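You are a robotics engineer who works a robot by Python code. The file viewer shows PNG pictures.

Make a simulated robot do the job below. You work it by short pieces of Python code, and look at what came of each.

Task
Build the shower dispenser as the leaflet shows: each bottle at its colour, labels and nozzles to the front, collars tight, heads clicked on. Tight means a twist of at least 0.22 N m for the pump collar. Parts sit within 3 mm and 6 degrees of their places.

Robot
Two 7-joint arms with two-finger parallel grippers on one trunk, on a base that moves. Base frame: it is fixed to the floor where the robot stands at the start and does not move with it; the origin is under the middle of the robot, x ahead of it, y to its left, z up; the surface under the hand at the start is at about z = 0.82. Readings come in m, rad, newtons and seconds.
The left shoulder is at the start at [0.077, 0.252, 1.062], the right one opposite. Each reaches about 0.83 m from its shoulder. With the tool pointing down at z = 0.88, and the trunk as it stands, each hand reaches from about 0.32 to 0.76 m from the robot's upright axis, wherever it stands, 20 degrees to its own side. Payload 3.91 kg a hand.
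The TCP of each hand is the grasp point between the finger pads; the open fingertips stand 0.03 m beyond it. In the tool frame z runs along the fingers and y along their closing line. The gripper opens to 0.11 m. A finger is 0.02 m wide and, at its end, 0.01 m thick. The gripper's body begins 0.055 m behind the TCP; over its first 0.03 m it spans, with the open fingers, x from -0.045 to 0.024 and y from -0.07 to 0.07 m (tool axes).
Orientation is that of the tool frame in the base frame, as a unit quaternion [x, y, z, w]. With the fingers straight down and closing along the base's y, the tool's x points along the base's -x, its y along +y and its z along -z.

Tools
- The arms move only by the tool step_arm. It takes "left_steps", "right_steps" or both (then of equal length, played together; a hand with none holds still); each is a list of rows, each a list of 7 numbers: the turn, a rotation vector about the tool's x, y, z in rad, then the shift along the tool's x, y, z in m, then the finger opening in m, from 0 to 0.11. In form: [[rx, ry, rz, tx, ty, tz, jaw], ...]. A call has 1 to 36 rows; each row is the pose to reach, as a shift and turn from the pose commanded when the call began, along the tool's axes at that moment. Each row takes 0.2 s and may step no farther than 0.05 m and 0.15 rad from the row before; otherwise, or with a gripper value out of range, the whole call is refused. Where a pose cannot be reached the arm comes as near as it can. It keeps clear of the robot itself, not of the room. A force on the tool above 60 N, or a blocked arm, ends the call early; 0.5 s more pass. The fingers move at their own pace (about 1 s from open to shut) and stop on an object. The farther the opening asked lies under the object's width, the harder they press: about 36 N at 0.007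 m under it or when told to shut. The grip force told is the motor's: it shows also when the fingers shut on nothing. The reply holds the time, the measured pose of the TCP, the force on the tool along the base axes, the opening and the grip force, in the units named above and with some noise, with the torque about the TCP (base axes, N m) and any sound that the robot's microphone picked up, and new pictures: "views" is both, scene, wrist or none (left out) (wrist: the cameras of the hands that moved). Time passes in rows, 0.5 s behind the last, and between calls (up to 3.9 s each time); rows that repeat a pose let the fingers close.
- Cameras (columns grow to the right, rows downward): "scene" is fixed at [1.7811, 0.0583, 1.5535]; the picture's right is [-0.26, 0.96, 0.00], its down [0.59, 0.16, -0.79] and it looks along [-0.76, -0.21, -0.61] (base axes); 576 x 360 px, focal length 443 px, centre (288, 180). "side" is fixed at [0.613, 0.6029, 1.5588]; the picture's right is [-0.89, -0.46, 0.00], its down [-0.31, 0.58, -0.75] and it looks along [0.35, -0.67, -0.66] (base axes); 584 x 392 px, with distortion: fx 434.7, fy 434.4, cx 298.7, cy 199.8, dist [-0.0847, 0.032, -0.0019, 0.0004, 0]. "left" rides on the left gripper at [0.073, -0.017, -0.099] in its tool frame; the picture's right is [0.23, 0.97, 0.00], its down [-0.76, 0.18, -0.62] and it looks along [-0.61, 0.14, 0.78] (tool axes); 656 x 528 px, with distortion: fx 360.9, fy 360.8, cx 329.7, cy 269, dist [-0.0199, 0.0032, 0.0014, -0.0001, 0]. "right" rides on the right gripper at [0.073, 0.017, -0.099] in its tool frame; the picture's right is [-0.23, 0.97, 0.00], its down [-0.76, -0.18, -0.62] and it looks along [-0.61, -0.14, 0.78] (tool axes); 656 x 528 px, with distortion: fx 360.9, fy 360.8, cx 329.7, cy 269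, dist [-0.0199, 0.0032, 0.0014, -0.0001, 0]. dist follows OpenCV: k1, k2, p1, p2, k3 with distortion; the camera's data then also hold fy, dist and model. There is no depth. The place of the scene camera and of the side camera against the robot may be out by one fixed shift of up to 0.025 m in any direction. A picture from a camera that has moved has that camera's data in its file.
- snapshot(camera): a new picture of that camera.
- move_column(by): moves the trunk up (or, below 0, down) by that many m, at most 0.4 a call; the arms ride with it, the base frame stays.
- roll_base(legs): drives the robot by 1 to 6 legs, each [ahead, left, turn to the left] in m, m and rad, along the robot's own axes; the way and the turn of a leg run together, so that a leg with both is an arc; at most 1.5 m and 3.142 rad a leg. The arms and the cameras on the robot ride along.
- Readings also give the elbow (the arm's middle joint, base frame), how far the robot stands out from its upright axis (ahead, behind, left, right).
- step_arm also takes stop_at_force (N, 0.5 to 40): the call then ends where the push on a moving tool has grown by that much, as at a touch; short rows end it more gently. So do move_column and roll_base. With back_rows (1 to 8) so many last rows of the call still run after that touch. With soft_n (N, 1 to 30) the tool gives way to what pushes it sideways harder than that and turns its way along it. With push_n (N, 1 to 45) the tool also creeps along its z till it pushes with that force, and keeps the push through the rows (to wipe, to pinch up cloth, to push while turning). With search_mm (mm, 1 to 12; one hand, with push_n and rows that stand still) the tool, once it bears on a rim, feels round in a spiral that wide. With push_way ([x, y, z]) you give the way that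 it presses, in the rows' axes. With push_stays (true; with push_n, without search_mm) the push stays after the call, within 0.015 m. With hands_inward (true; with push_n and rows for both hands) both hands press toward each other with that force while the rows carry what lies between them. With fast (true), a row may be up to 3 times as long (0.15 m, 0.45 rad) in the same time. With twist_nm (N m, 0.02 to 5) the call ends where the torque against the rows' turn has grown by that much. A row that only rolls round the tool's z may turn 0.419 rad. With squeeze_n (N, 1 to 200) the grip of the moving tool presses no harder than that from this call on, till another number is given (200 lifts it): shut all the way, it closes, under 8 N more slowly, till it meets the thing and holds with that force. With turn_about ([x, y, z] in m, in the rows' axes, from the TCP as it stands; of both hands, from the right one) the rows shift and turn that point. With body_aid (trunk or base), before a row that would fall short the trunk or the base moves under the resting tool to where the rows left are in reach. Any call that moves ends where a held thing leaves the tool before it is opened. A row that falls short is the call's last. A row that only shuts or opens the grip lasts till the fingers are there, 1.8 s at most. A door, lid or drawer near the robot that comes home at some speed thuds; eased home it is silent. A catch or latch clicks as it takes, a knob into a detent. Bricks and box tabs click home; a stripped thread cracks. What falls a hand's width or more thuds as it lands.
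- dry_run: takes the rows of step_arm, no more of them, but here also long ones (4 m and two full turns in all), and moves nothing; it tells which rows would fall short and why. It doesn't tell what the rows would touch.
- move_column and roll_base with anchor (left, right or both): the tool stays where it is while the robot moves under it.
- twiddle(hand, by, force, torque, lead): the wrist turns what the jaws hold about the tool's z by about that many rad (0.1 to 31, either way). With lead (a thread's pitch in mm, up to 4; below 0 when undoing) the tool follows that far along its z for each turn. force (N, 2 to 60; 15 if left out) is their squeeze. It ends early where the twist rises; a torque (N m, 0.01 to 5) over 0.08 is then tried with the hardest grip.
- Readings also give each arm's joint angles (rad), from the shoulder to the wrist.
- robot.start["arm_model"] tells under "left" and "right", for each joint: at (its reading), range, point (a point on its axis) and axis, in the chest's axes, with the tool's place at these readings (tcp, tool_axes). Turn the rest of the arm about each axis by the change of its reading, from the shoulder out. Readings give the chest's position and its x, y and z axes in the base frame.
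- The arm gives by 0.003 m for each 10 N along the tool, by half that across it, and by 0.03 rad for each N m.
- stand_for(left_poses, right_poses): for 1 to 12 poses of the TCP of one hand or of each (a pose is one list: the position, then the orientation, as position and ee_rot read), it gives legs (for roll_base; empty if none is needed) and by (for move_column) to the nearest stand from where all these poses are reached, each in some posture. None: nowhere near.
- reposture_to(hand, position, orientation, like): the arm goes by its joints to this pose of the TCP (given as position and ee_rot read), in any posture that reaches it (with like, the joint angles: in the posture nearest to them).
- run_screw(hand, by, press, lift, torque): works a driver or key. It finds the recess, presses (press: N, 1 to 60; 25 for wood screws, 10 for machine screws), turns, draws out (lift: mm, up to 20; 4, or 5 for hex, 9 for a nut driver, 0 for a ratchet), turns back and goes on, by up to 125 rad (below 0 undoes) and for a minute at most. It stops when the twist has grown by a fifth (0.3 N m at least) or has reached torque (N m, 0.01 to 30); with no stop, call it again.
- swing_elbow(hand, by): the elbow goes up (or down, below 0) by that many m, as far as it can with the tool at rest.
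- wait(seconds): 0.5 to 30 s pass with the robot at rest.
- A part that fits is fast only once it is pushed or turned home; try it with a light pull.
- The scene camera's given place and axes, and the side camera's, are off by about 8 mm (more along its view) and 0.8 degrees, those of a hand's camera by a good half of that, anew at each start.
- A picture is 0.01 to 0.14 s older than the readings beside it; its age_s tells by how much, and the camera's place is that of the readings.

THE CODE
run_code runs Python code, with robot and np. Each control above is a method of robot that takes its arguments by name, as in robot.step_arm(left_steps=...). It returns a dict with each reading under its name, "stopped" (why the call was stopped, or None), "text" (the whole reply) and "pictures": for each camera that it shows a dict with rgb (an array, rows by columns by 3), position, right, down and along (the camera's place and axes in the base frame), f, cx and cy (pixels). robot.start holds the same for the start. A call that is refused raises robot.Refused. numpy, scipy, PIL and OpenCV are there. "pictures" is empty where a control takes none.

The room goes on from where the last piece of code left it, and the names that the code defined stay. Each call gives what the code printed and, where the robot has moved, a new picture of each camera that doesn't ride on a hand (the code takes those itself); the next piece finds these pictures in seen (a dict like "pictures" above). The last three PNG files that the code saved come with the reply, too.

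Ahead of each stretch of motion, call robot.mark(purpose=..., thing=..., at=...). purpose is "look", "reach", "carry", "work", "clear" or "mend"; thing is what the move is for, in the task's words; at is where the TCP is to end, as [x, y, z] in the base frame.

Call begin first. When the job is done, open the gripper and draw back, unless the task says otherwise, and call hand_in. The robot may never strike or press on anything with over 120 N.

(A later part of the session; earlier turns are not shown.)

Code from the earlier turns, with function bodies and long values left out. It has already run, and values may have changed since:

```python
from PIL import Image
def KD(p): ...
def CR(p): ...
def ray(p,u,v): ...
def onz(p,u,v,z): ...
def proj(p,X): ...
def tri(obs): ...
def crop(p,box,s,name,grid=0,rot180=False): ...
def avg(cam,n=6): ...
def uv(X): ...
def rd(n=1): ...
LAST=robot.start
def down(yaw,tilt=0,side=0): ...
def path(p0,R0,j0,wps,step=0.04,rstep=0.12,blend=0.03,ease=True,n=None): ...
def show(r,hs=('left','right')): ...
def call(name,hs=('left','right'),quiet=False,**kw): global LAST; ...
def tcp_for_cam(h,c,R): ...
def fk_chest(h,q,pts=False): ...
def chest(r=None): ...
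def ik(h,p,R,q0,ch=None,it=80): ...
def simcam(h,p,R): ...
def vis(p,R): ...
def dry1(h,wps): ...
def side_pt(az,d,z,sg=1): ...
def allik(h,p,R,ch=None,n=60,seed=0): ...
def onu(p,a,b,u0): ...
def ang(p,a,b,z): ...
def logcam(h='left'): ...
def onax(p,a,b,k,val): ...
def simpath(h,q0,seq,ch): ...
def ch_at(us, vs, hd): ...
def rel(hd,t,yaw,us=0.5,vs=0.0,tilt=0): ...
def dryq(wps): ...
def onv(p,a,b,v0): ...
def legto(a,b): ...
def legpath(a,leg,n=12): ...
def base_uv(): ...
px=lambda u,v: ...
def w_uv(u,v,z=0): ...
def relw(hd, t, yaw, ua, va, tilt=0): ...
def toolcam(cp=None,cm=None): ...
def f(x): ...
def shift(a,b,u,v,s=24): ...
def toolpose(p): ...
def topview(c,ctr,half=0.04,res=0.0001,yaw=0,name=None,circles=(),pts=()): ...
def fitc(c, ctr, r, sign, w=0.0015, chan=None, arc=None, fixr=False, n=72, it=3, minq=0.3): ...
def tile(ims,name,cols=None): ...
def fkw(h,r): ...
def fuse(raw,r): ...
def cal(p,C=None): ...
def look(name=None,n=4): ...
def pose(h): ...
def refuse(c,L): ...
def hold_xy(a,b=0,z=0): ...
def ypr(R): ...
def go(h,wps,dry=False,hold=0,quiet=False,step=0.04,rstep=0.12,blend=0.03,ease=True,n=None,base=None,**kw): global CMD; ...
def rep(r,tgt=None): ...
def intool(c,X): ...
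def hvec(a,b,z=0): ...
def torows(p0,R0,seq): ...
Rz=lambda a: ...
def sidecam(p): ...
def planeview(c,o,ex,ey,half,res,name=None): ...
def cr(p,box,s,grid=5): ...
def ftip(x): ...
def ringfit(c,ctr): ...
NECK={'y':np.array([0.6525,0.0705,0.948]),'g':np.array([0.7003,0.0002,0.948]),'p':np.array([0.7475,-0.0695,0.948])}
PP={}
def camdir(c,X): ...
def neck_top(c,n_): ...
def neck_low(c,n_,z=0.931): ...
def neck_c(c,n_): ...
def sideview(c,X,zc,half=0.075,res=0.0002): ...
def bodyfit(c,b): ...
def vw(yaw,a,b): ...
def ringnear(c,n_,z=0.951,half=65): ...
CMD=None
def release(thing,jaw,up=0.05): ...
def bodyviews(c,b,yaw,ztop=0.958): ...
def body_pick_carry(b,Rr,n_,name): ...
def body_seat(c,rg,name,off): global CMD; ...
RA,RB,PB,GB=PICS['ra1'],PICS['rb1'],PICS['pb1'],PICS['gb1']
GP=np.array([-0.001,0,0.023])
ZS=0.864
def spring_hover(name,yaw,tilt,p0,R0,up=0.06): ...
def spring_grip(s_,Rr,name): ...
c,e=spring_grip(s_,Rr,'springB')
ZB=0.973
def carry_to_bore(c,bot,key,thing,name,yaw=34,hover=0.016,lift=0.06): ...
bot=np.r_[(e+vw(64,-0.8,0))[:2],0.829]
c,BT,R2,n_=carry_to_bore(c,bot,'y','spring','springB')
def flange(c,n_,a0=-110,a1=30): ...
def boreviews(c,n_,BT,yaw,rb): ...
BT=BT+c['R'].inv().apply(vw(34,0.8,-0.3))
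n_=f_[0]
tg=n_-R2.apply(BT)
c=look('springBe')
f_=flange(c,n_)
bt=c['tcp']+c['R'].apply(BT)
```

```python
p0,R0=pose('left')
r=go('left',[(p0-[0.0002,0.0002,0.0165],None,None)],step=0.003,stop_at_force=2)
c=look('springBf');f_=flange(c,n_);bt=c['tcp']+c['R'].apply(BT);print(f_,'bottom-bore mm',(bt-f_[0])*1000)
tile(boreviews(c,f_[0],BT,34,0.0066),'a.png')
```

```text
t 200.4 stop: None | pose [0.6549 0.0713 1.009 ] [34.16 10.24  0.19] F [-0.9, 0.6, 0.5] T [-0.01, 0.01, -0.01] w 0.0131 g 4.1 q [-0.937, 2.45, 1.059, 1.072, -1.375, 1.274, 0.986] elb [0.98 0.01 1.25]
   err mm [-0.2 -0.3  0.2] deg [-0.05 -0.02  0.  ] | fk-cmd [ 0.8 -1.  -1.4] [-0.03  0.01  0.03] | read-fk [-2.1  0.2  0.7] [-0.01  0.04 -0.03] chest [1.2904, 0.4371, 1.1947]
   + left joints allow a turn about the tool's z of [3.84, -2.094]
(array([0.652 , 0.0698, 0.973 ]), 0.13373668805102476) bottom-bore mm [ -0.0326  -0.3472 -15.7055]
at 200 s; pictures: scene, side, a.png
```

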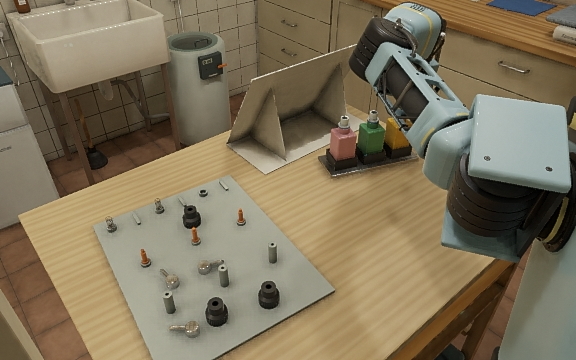

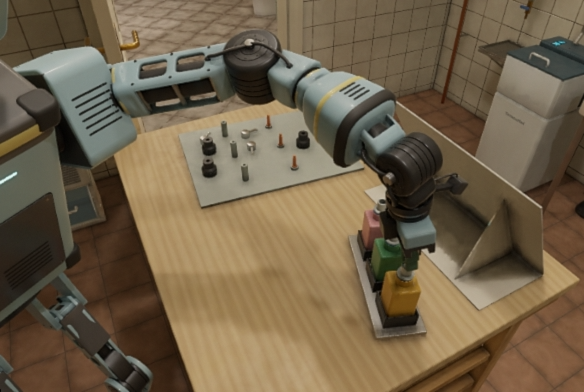

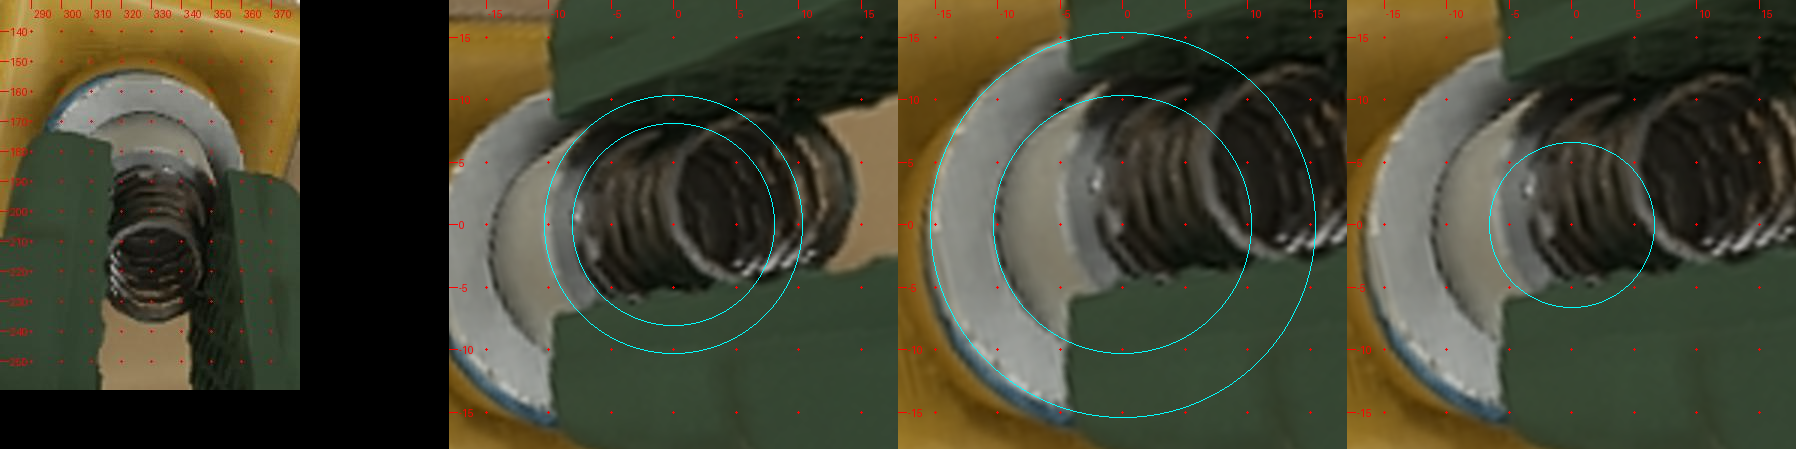

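```python
NECK['y']=np.array([0.6524,0.0696,0.948])
p0,R0=release('spring',0.028);print([l for l in LAST['text'].split('\n') if 'sound' in l or 'heard' in l or 'micro' in l])
c=look('springBg');tile([cr(c,(280,140,380,260),5,10),topview(c,n_,0.018,0.00006,yaw=34)],'b.png')
c,s_,Rr=spring_hover('springC',73,20,p0,R0,up=0.04)
```

```text
[]
t 206.1 stop: None | pose [ 1.0635 -0.4546  0.906 ] [72.81 19.81 -0.2 ] F [-0.1, -0.3, 0.1] T [-0.01, 0.02, -0.03] w 0.0307 g 0.1 q [-0.311, 1.347, 0.648, 0.771, -1.82, 1.108, 0.447] elb [ 1.25 -0.14  1.14]
   err mm [-0.3 -0.1  2.1] deg [ 0.13 -0.24 -0.12] | fk-cmd [ 0.2 -0.9  0.8] [ 0.19 -0.18 -0.09] | read-fk [-0.9  1.9  0.4] [ 0.03 -0.02 -0.02] chest [1.292, 0.4367, 1.1993]
   + left joints allow a turn about the tool's z of [3.491, -2.618]
at 206 s; pictures: scene, side, b.png, a.png
```

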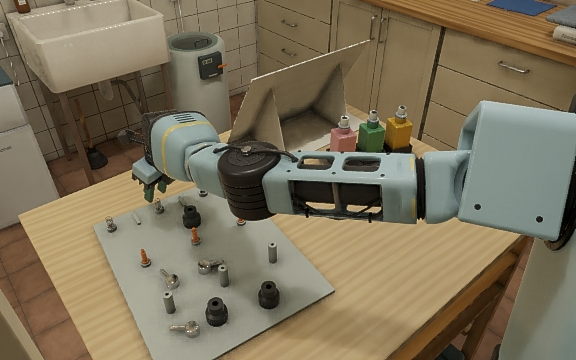

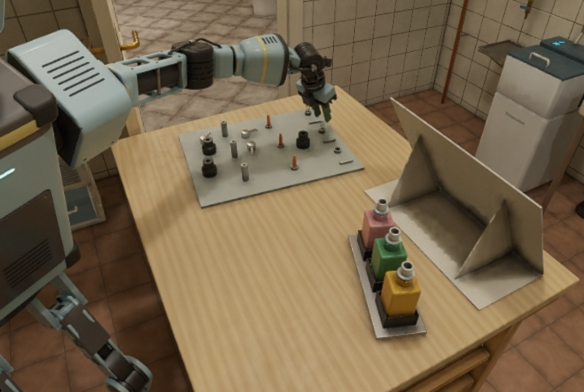

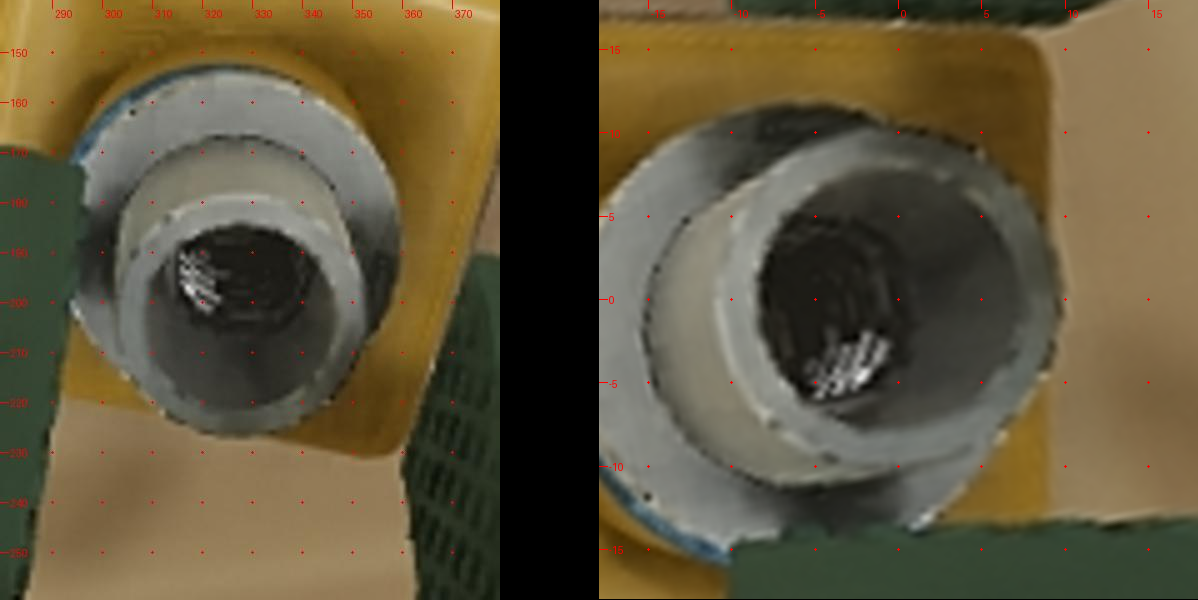

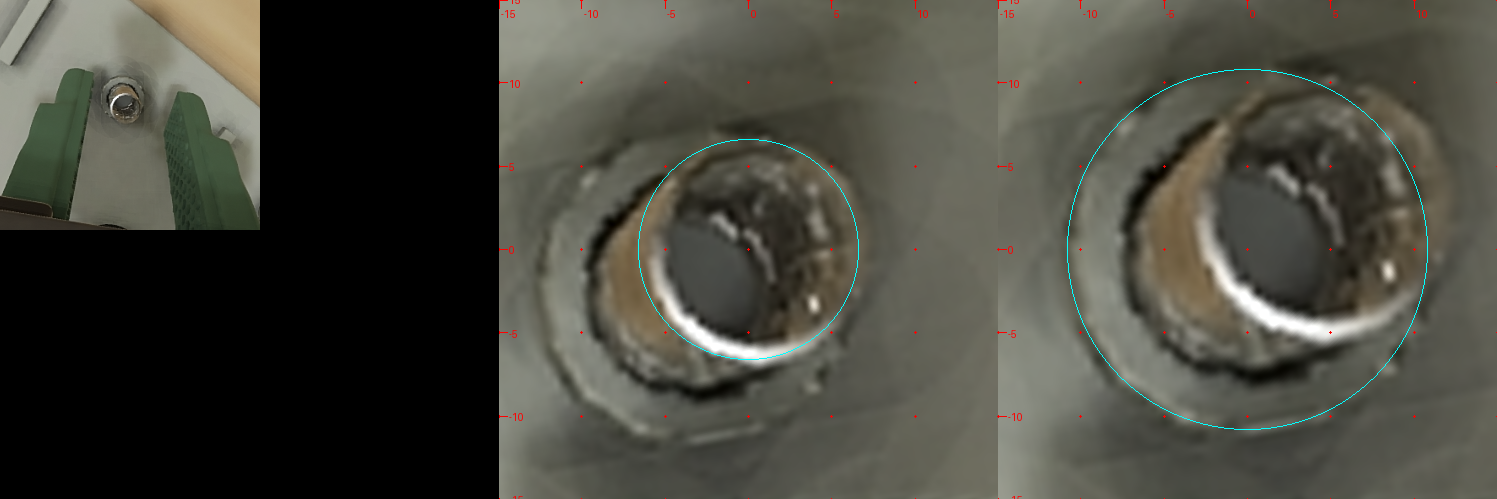

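```python
def carry_to_bore(c,bot,key,thing,name,yaw=34,hover=0.010,lift=0.06,rb=0.0066):
    BT=intool(c,bot);p0,R0=pose('left');R2=Rz(yaw-ypr(R0)[0])*R0
    n_=np.r_[NECK[key][:2],ZB];tg=n_-R2.apply(BT)
    zc=tg[2]+0.05
    w=[(p0+[0,0,lift],R0,None),(w_uv(0.54,0.36,zc),Rz((yaw-ypr(R0)[0])/2)*R0,None),(tg+[0,0,0.06],R2,None),(tg+[0,0,hover],R2,None)]
    if not go('left',w+[(tg-[0,0,0.02],None,None)],dry=True): return
    robot.mark(purpose='carry',thing=thing,at=list(tg-[0,0,0.015]))
    go('left',w,blend=0.022)
    c=look(name+'c');bt=c['tcp']+c['R'].apply(BT);f_=flange(c,n_);print(f_,'bottom-bore mm',(bt-f_[0])*1000)
    tile(boreviews(c,f_[0],BT,yaw,rb),'a.png')
    return c,BT,R2,f_[0]
s_=s_+vw(73,0.5,-0.1)
c,e=spring_grip(s_,Rr,'springC');Image.open('a.png').save('b.png')
if 0.011<LAST['left_gripper_width']<0.015:
    c,BT,R2,n_=carry_to_bore(c,np.r_[e[:2],0.829],'g','spring','springC')
```

```text
t 208.9 stop: None | pose [ 1.065  -0.4541  0.8785] [72.99 20.04  0.22] F [0.9, 0.8, 0.2] T [-0.02, 0.01, 0.01] w 0.0132 g 4.5 q [-0.215, 1.339, 0.476, 0.735, -1.768, 1.031, 0.44] elb [ 1.25 -0.14  1.12]
   err mm [-0.   0.  -0.1] deg [ 0. -0. -0.] | fk-cmd [ 0.8 -0.4 -0.8] [ 0.16 -0.01 -0.21] | read-fk [-0.5  0.9  0.6] [-0.    0.01 -0.01] chest [1.2919, 0.4366, 1.1992]
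   + left_mean force [0.15, -0.3, 0.02]
   + left joints allow a turn about the tool's z of [3.316, -2.618]
expected top [ 1.0628 -0.4607  0.8625]
t 213.5 stop: None | pose [0.7049 0.002  1.0307] [34.18 19.93 -0.13] F [0.3, -0.2, 0.2] T [0.05, 0.01, 0.02] w 0.0132 g 4.5 q [-0.848, 2.149, 1.087, 1.442, -1.669, 1.257, 1.114] elb [ 1.05 -0.07  1.25]
   err mm [-0.1 -1.  -1.8] deg [-0.22 -0.27  0.3 ] | fk-cmd [ 2.6 -0.8 -1.5] [-0.03 -0.29  0.04] | read-fk [-1.2  0.5  0. ] [-0.02  0.02  0.14] chest [1.2913, 0.4359, 1.197]
   + left joints allow a turn about the tool's z of [4.014, -1.92]
(array([ 0.6989, -0.0019,  0.973 ]), 0.08303541605197193) bottom-bore mm [ 0.4269 -0.1478  8.1562]
at 214 s; pictures: scene, side, b.png, a.png
```

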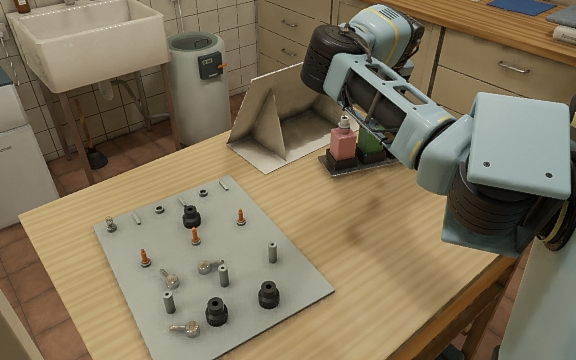

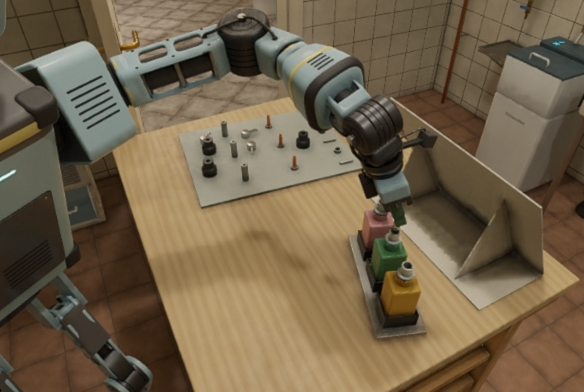

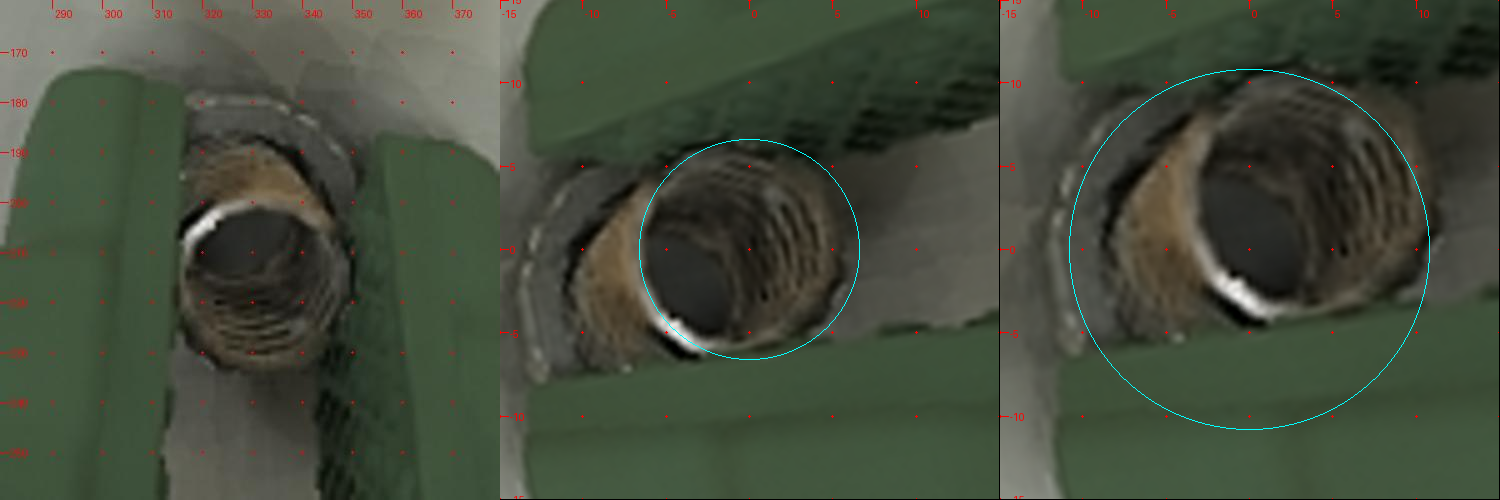

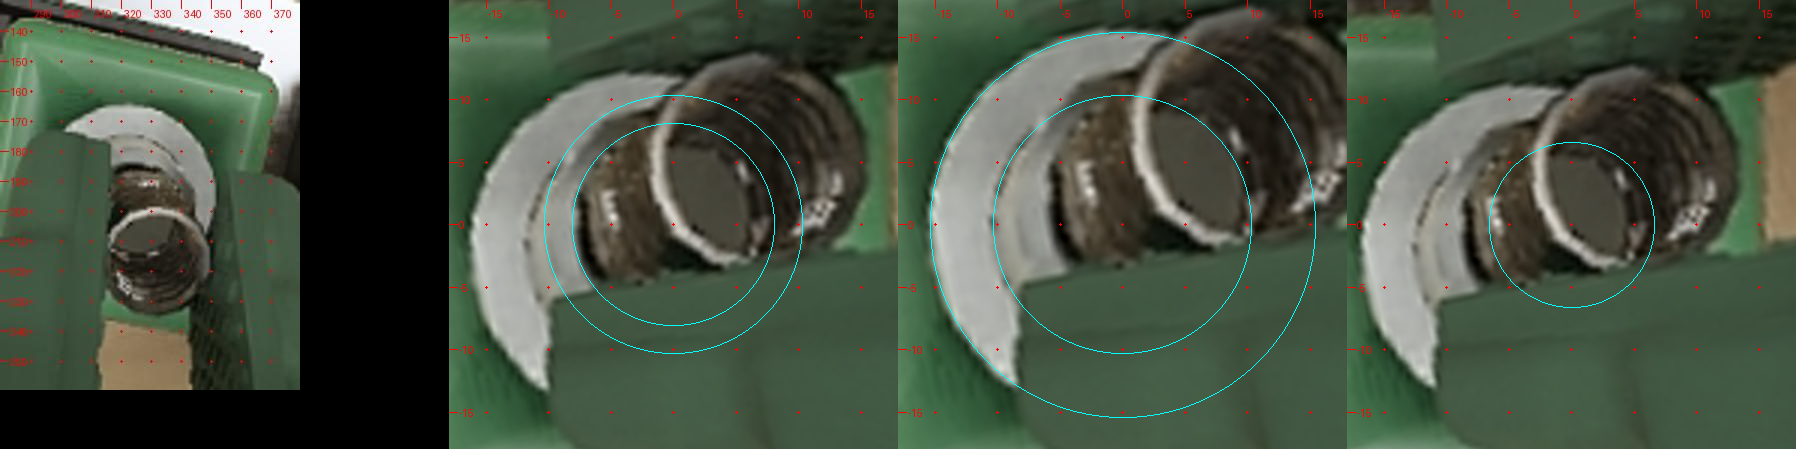

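```python
def insert(c,BT,n_,depth,name,rb=0.0066,gain=0.7,force=2,**kw):
    global CMD
    p0,R0=pose('left');bt=p0+R0.apply(BT);d=(n_-bt);d[:2]*=gain;h=-d[2]
    r=go('left',[(p0+[d[0],d[1],-max(h-0.003,0.0005)],None,None),(p0+[d[0],d[1],-h-depth],None,None)],step=0.003,blend=0.001,stop_at_force=force,**kw)
    if r['stopped']: CMD=None
    c=look(name);f_=flange(c,n_);bt=c['tcp']+c['R'].apply(BT);print(f_,'bottom-bore mm',(bt-f_[0])*1000)
    tile(boreviews(c,f_[0],BT,ypr(c['R'])[0],rb),'a.png');return c
BT=BT+c['R'].inv().apply(vw(34,-0.9,0.5))
c=insert(c,BT,n_,0.0145,'springCf')
```

```text
t 215.7 stop: None | pose [0.704  0.0016 1.0088] [34.21 19.96 -0.11] F [-1.2, -0.1, 0.1] T [0.02, -0.03, -0.03] w 0.0132 g 4.3 q [-0.86, 2.161, 1.033, 1.438, -1.667, 1.194, 1.133] elb [ 1.04 -0.06  1.24]
   err mm [-1.3 -0.6  0.8] deg [0.   0.03 0.02] | fk-cmd [ 1.2 -1.5 -1.3] [-0.01 -0.23  0.13] | read-fk [-0.9  0.1  0.7] [-0.15 -0.07  0.06] chest [1.2914, 0.4358, 1.1967]
   + left joints allow a turn about the tool's z of [4.014, -1.745]
(array([ 0.6985, -0.0024,  0.973 ]), 0.09283214674323491) bottom-bore mm [ -1.157   -0.1587 -13.6625]
at 216 s; pictures: scene, side, a.png
```

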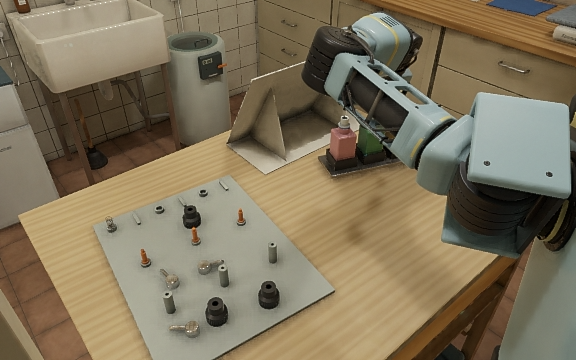

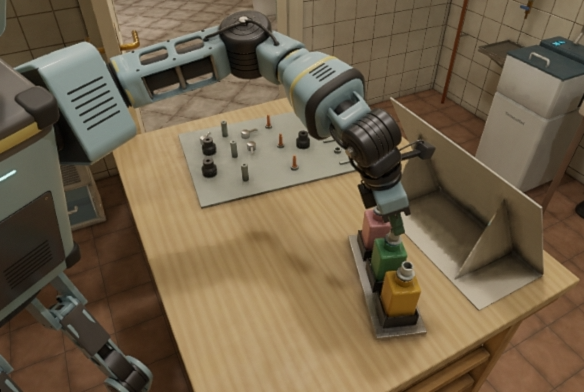

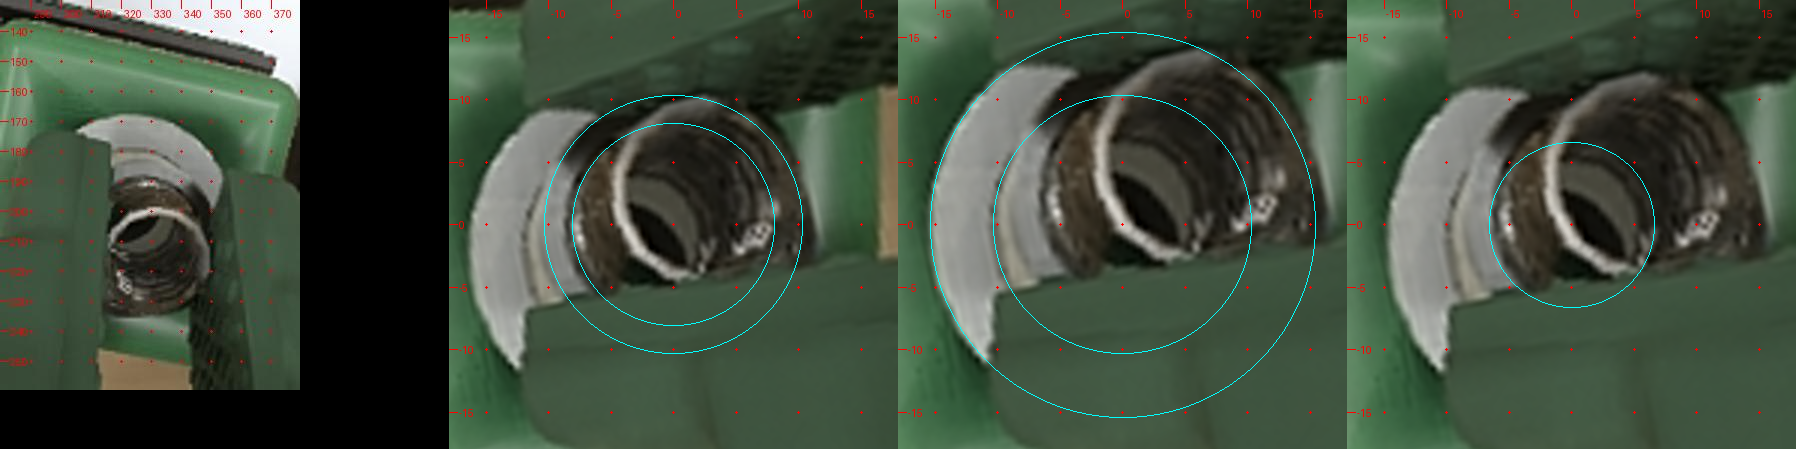

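```python
NECK['g']=np.array([0.6988,-0.0016,0.948])
p0,R0=release('spring',0.028)
c=look('springCg');tile([cr(c,(280,140,380,260),5,10),topview(c,n_,0.018,0.00006,yaw=34)],'b.png')
PP['springA']=onz(RA,425,142.5,ZS);print(PP['springA'])
c,s_,Rr=spring_hover('springA',81.4,38,p0,R0,up=0.04)
```

```text
[ 1.1472 -0.5366  0.864 ]
t 221.1 stop: None | pose [ 1.1453 -0.5243  0.8992] [81.34 37.87  0.38] F [0.3, 0.2, 0.2] T [-0.01, -0.01, -0.03] w 0.03 g 0.0 q [-0.29, 1.166, 0.895, 0.724, -2.218, 0.853, 0.485] elb [ 1.29 -0.13  1.09]
   err mm [-3.8 -0.9 -1.5] deg [ 0.17  0.27 -0.29] | fk-cmd [-1.7 -0.7  0.2] [ 0.22  0.06 -0.13] | read-fk [ 0.4 -0.5 -0.4] [ 0.02 -0.08 -0.15] chest [1.2905, 0.4376, 1.1991]
   + left joints allow a turn about the tool's z of [3.665, -2.793]
at 221 s; pictures: scene, side, b.png, a.png
```

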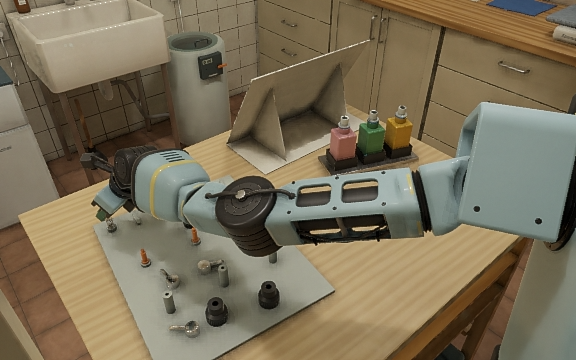

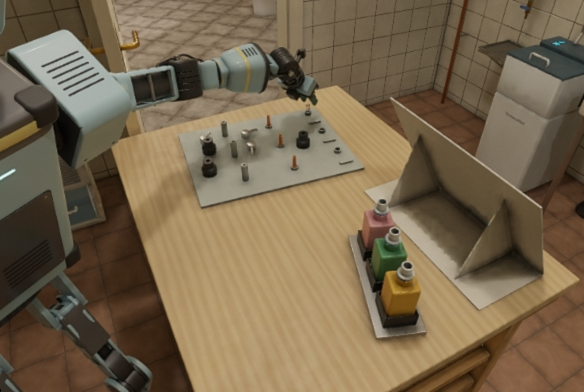

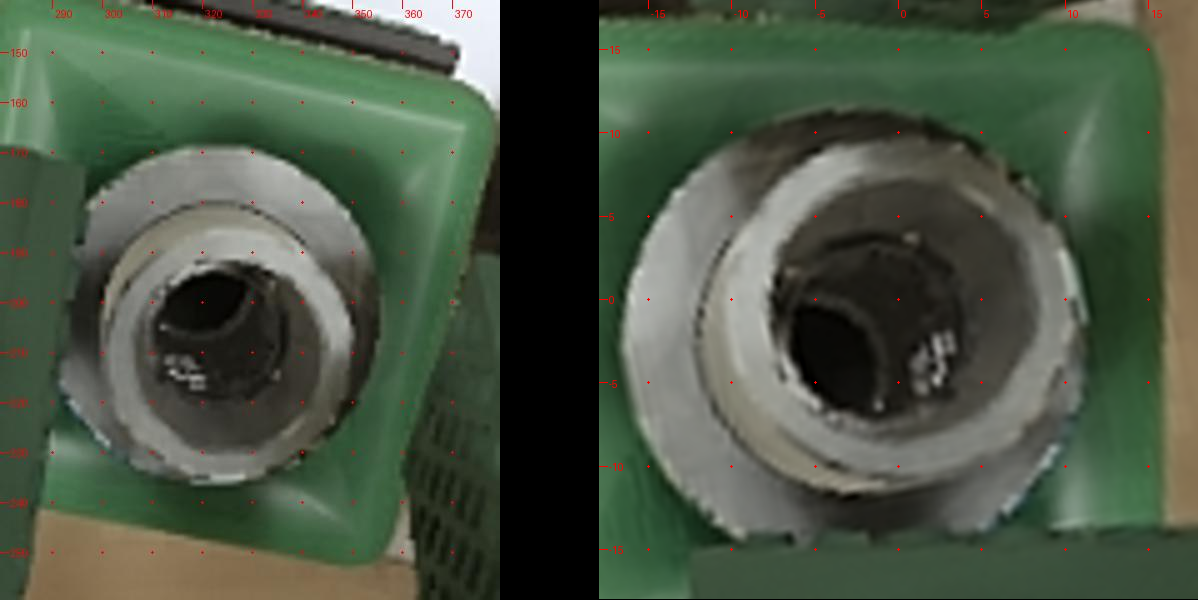

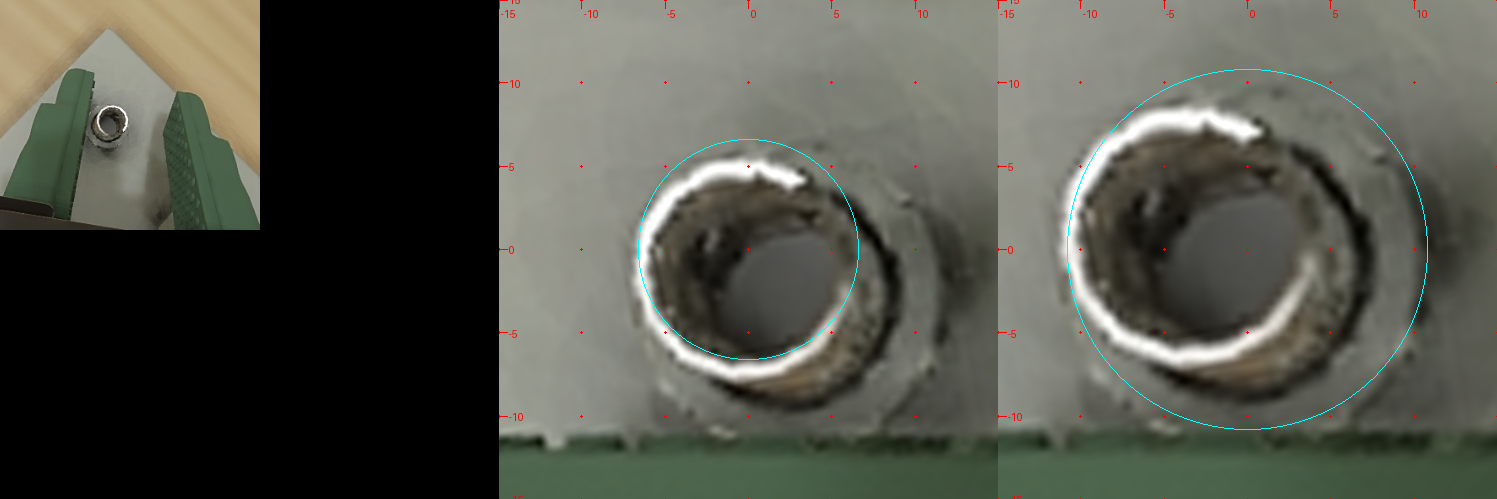

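```python
def spring_grip(s_,Rr,name):
    g=s_-[0,0,0.006]-Rr.apply(GP)
    go('left',[(g+[0,0,0.014],Rr,None),(g,Rr,None)],step=0.012,blend=0.005,quiet=True)
    go('left',[(None,None,0.0)],squeeze_n=5)
    c=look(name+'b');yaw=ypr(Rr)[0];e=c['tcp']+c['R'].apply(GP)+[0,0,0.006];print('expected top',e)
    tile([cr(c,(280,160,380,260),5,10),topview(c,[e[0],e[1],ZS],0.015,0.00006,yaw=yaw,circles=[(e,0.0066)]),topview(c,[e[0],e[1],0.838],0.015,0.00006,yaw=yaw,circles=[(e,0.0108)])],'b.png')
    return c,e
s_=s_+vw(81.4,-0.2,-1.15)+[-0.001,0,0]
c,e=spring_grip(s_,Rr,'springA')
if 0.011<LAST['left_gripper_width']<0.015:
    c,BT,R2,n_=carry_to_bore(c,np.r_[e[:2],0.829],'p','spring','springA')
```

```text
t 223.8 stop: None | pose [ 1.1505 -0.5224  0.8767] [81.79 38.28  0.19] F [-0.4, 0.0, 0.2] T [0.0, 0.0, 0.03] w 0.0133 g 4.2 q [-0.241, 1.148, 0.819, 0.693, -2.225, 0.799, 0.499] elb [ 1.29 -0.13  1.08]
   err mm [ 0.3  0.3 -0.3] deg [ 0.03 -0.02  0.01] | fk-cmd [-1.   0.6 -0.2] [-0.04  0.24  0.1 ] | read-fk [ 0.6 -0.6  0.2] [ 0.03  0.01 -0.06] chest [1.2905, 0.4377, 1.1991]
   + left_mean force [-0.01, 0.02, 0.04]
   + left joints allow a turn about the tool's z of [3.665, -2.793]
expected top [ 1.1485 -0.5357  0.864 ]
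t 228.5 stop: None | pose [ 0.7594 -0.0631  1.0284] [34.09 37.78  0.37] F [-0.4, 0.9, -1.2] T [-0.02, 0.04, 0.0] w 0.0133 g 4.0 q [-0.693, 1.82, 0.953, 1.822, -2.122, 1.166, 1.29] elb [ 1.13 -0.12  1.22]
   err mm [ 0.4  0.  -2.3] deg [ 0.39 -0.33 -0.02] | fk-cmd [ 0.1 -0.7 -0.9] [ 0.32 -0.11  0.07] | read-fk [-1.4  0.2 -1.1] [ 0.04 -0.06 -0.02] chest [1.2891, 0.437, 1.1943]
   + left joints allow a turn about the tool's z of [4.363, -1.745]
(array([ 0.7485, -0.0724,  0.973 ]), 0.5186944689454269) bottom-bore mm [-0.0482  2.1541  7.5848]
at 228 s; pictures: scene, side, b.png, a.png
```

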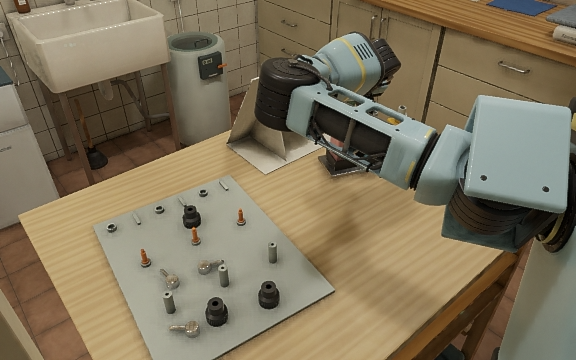

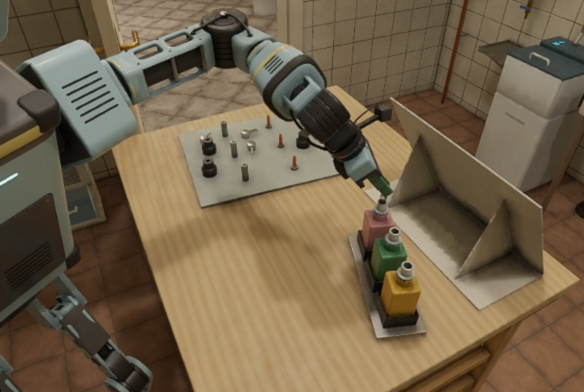

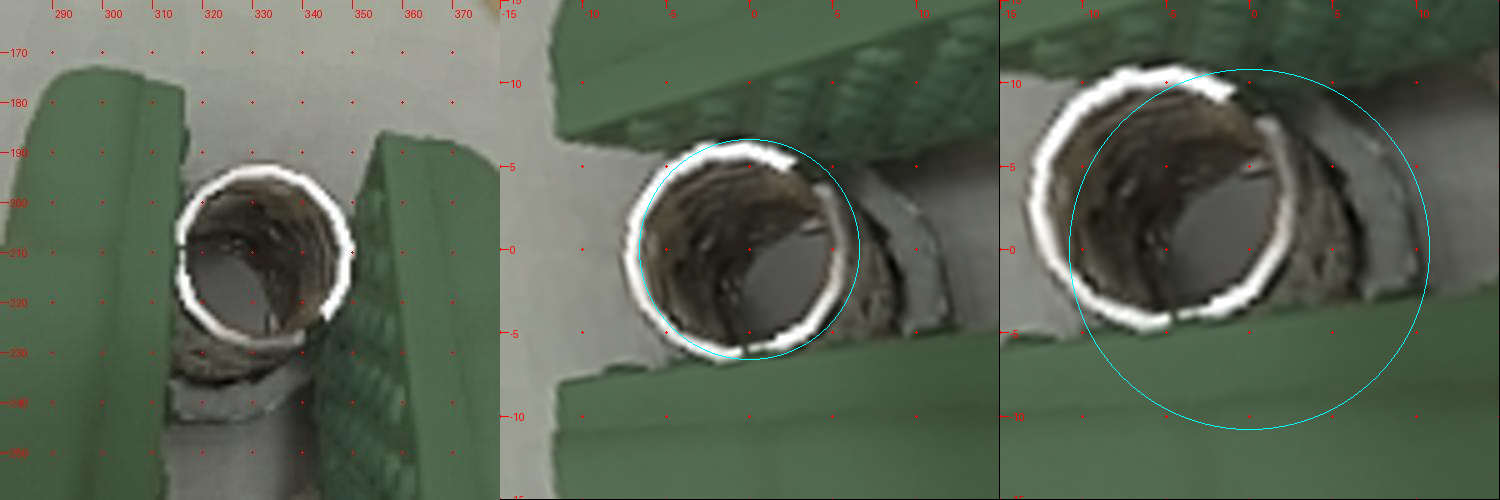

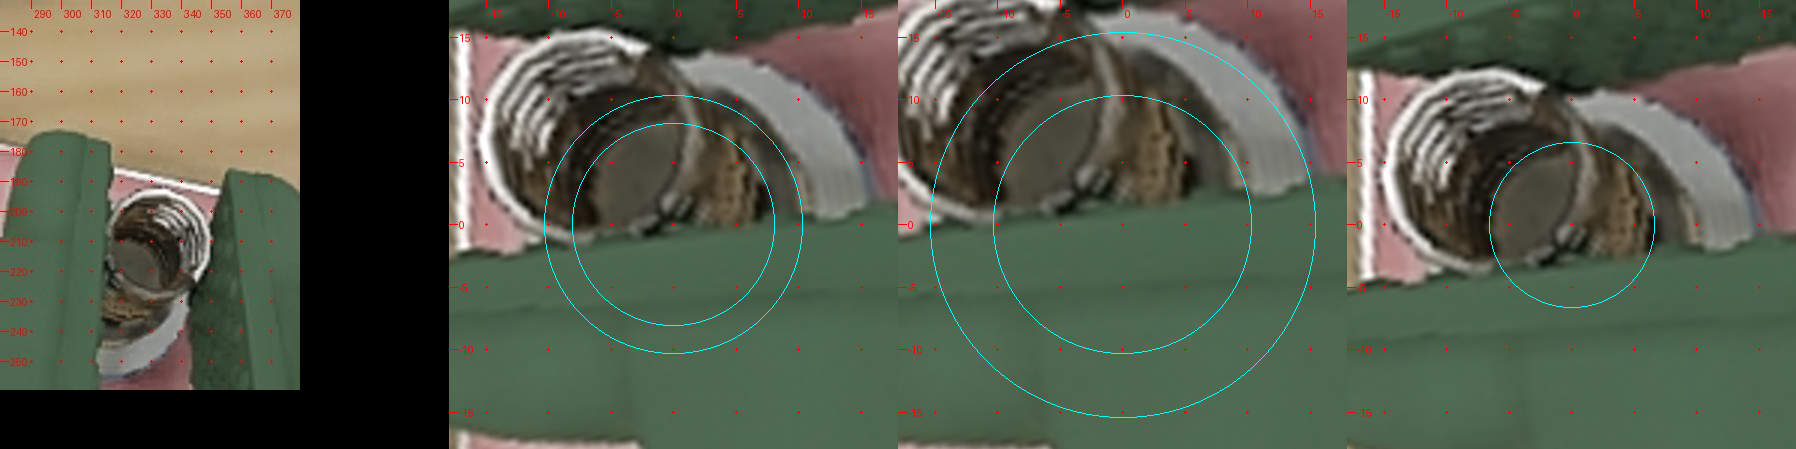

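```python
def flange2(c,n_,a0,a1):
    o=fitc(c,[n_[0],n_[1],0.9505],0.0154,-1,chan=(-0.3,0.6,0.7),w=0.003,arc=(a0,a1),fixr=True);return np.r_[o[0][:2],ZB],o[2]
n0=np.r_[NECK['p'][:2],ZB];f_=flange2(c,n0,34+18,34+72);print(f_,n0)
gg=fitc(c,[*NECK['g'][:2],ZB],0.0081,+1,w=0.003)[:3];print('green bore',gg)
BT=BT+c['R'].inv().apply(vw(34,-0.7,0.0));bt=c['tcp']+c['R'].apply(BT);print(bt,(bt-f_[0])*1000)
tile([topview(c,[*f_[0][:2],0.928],0.034,0.0001,yaw=34),topview(c,f_[0]-[0,0,0.0215],0.018,0.00007,yaw=34,circles=[(f_[0],0.0154),(f_[0],0.0103)]),Image.fromarray(c['rgb'])],'a.png')
```

```text
(array([ 0.7473, -0.071 ,  0.973 ]), 0.0780643150968454) [ 0.7478 -0.0706  0.973 ]
green bore (array([ 0.6981, -0.0009,  0.973 ]), np.float64(0.0078727152886374), 0.0633939978166428)
[ 0.7479 -0.0706  0.9806] [0.5246 0.3117 7.5848]
at 228 s; pictures: none, as the robot has not moved
```

```python
n_=np.array([0.7472,-0.0707,ZB])
flange0=flange
flange=lambda c,n_:flange2(c,n_,34+18,34+72)
c=insert(c,BT,n_,0.014,'springAf')
flange=flange0
```

```text
t 230.7 stop: None | pose [ 0.7597 -0.0633  1.0076] [33.97 37.77  0.25] F [-1.3, 0.3, -0.4] T [0.0, 0.04, 0.02] w 0.0133 g 4.0 q [-0.728, 1.829, 0.925, 1.817, -2.155, 1.121, 1.33] elb [ 1.13 -0.12  1.22]
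   err mm [ 0.8 -0.1  0.8] deg [-0.07 -0.07 -0.05] | fk-cmd [ 0.7 -0.3 -1.3] [ 0.3  -0.23  0.03] | read-fk [-0.3 -0.2  0.9] [-0.05  0.03  0.05] chest [1.2893, 0.4369, 1.1943]
   + left joints allow a turn about the tool's z of [4.887, -1.745]
(array([ 0.7505, -0.0706,  0.973 ]), 0.11417049166878579) bottom-bore mm [ -2.1953  -0.2543 -13.2342]
at 231 s; pictures: scene, side, a.png
```

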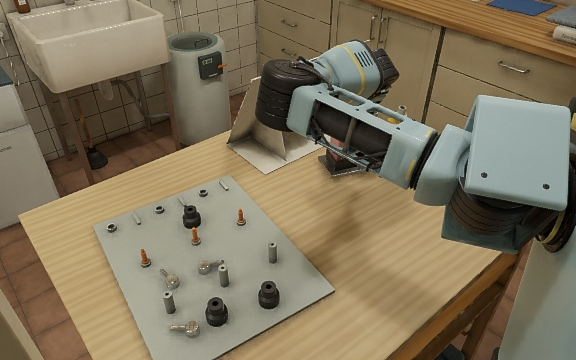

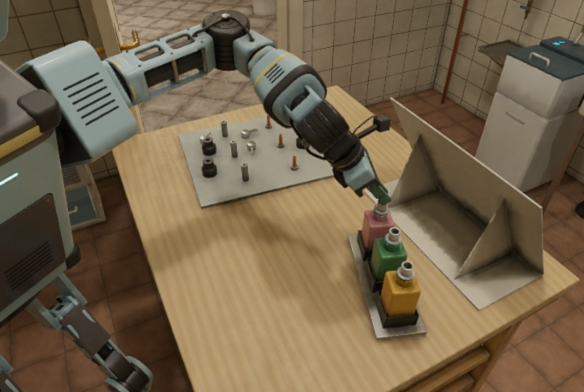

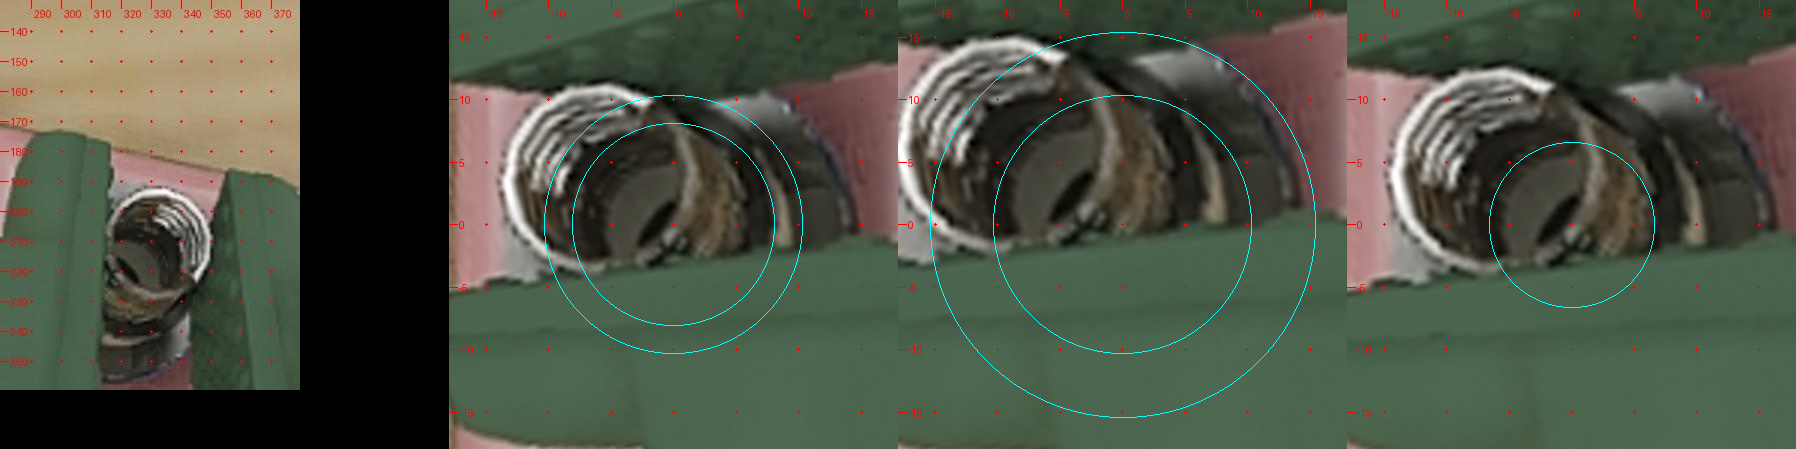

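```python
p0,R0=release('spring',0.028)
c=look('springAg');tile([cr(c,(280,160,380,280),5,10),topview(c,n_,0.018,0.00006,yaw=34)],'b.png')
def piston_hover(name,yaw,tilt,p0,R0,up=0.04):
    s_=PP[name].copy();s_[2]=0.8585;Rr=down(yaw,-tilt);g=s_-Rr.apply(GP)
    w=[(p0+[0,0,up],R0,None),(w_uv(0.5,0.35,1.045),down((yaw+ypr(R0)[0])/2,-(tilt+ypr(R0)[1])/2),0.03),(g+[0,0,0.09],Rr,0.028),(g+[0,0,0.03],Rr,None)]
    if not go('left',w+[(g-[0,0,0.003],None,None)],dry=True): return
    robot.mark(purpose='reach',thing='piston',at=list(g))
    go('left',w,blend=0.03)
    c=look(name+'a')
    tile(pistviews(c,s_,yaw),'a.png')
    return c,s_,Rr
def pistviews(c,s_,yaw,dz=0):
    return [cr(c,(285,140,375,240),4,10),topview(c,[s_[0],s_[1],0.874+dz],0.015,0.00006,yaw=yaw,circles=[(s_,0.0035)]),topview(c,[s_[0],s_[1],0.839+dz],0.015,0.00006,yaw=yaw,circles=[(s_,0.005),(s_,0.0072)]),topview(c,[s_[0],s_[1],0.835+dz],0.015,0.00006,yaw=yaw,circles=[(s_,0.0108)])]
c,s_,Rr=piston_hover('pistC',65,8,p0,R0)
```

```text
t 234.4 stop: None | pose [ 1.047  -0.256   0.9128] [64.85  8.11 -0.07] F [0.4, 0.2, -1.0] T [-0.01, -0.03, -0.04] w 0.0284 g 0.1 q [-0.607, 1.059, 1.03, 1.677, -1.96, 1.511, 0.862] elb [ 1.35 -0.12  1.1 ]
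   err mm [-2.5 -0.4  1.4] deg [-0.13 -0.02 -0.14] | fk-cmd [-1.5  0.1 -0.3] [ 0.14 -0.23 -0.08] | read-fk [-0.2 -0.2  1. ] [ 0.07  0.   -0.18] chest [1.2912, 0.4376, 1.1985]
   + left joints allow a turn about the tool's z of [3.84, -2.443]
at 234 s; pictures: scene, side, b.png, a.png
```

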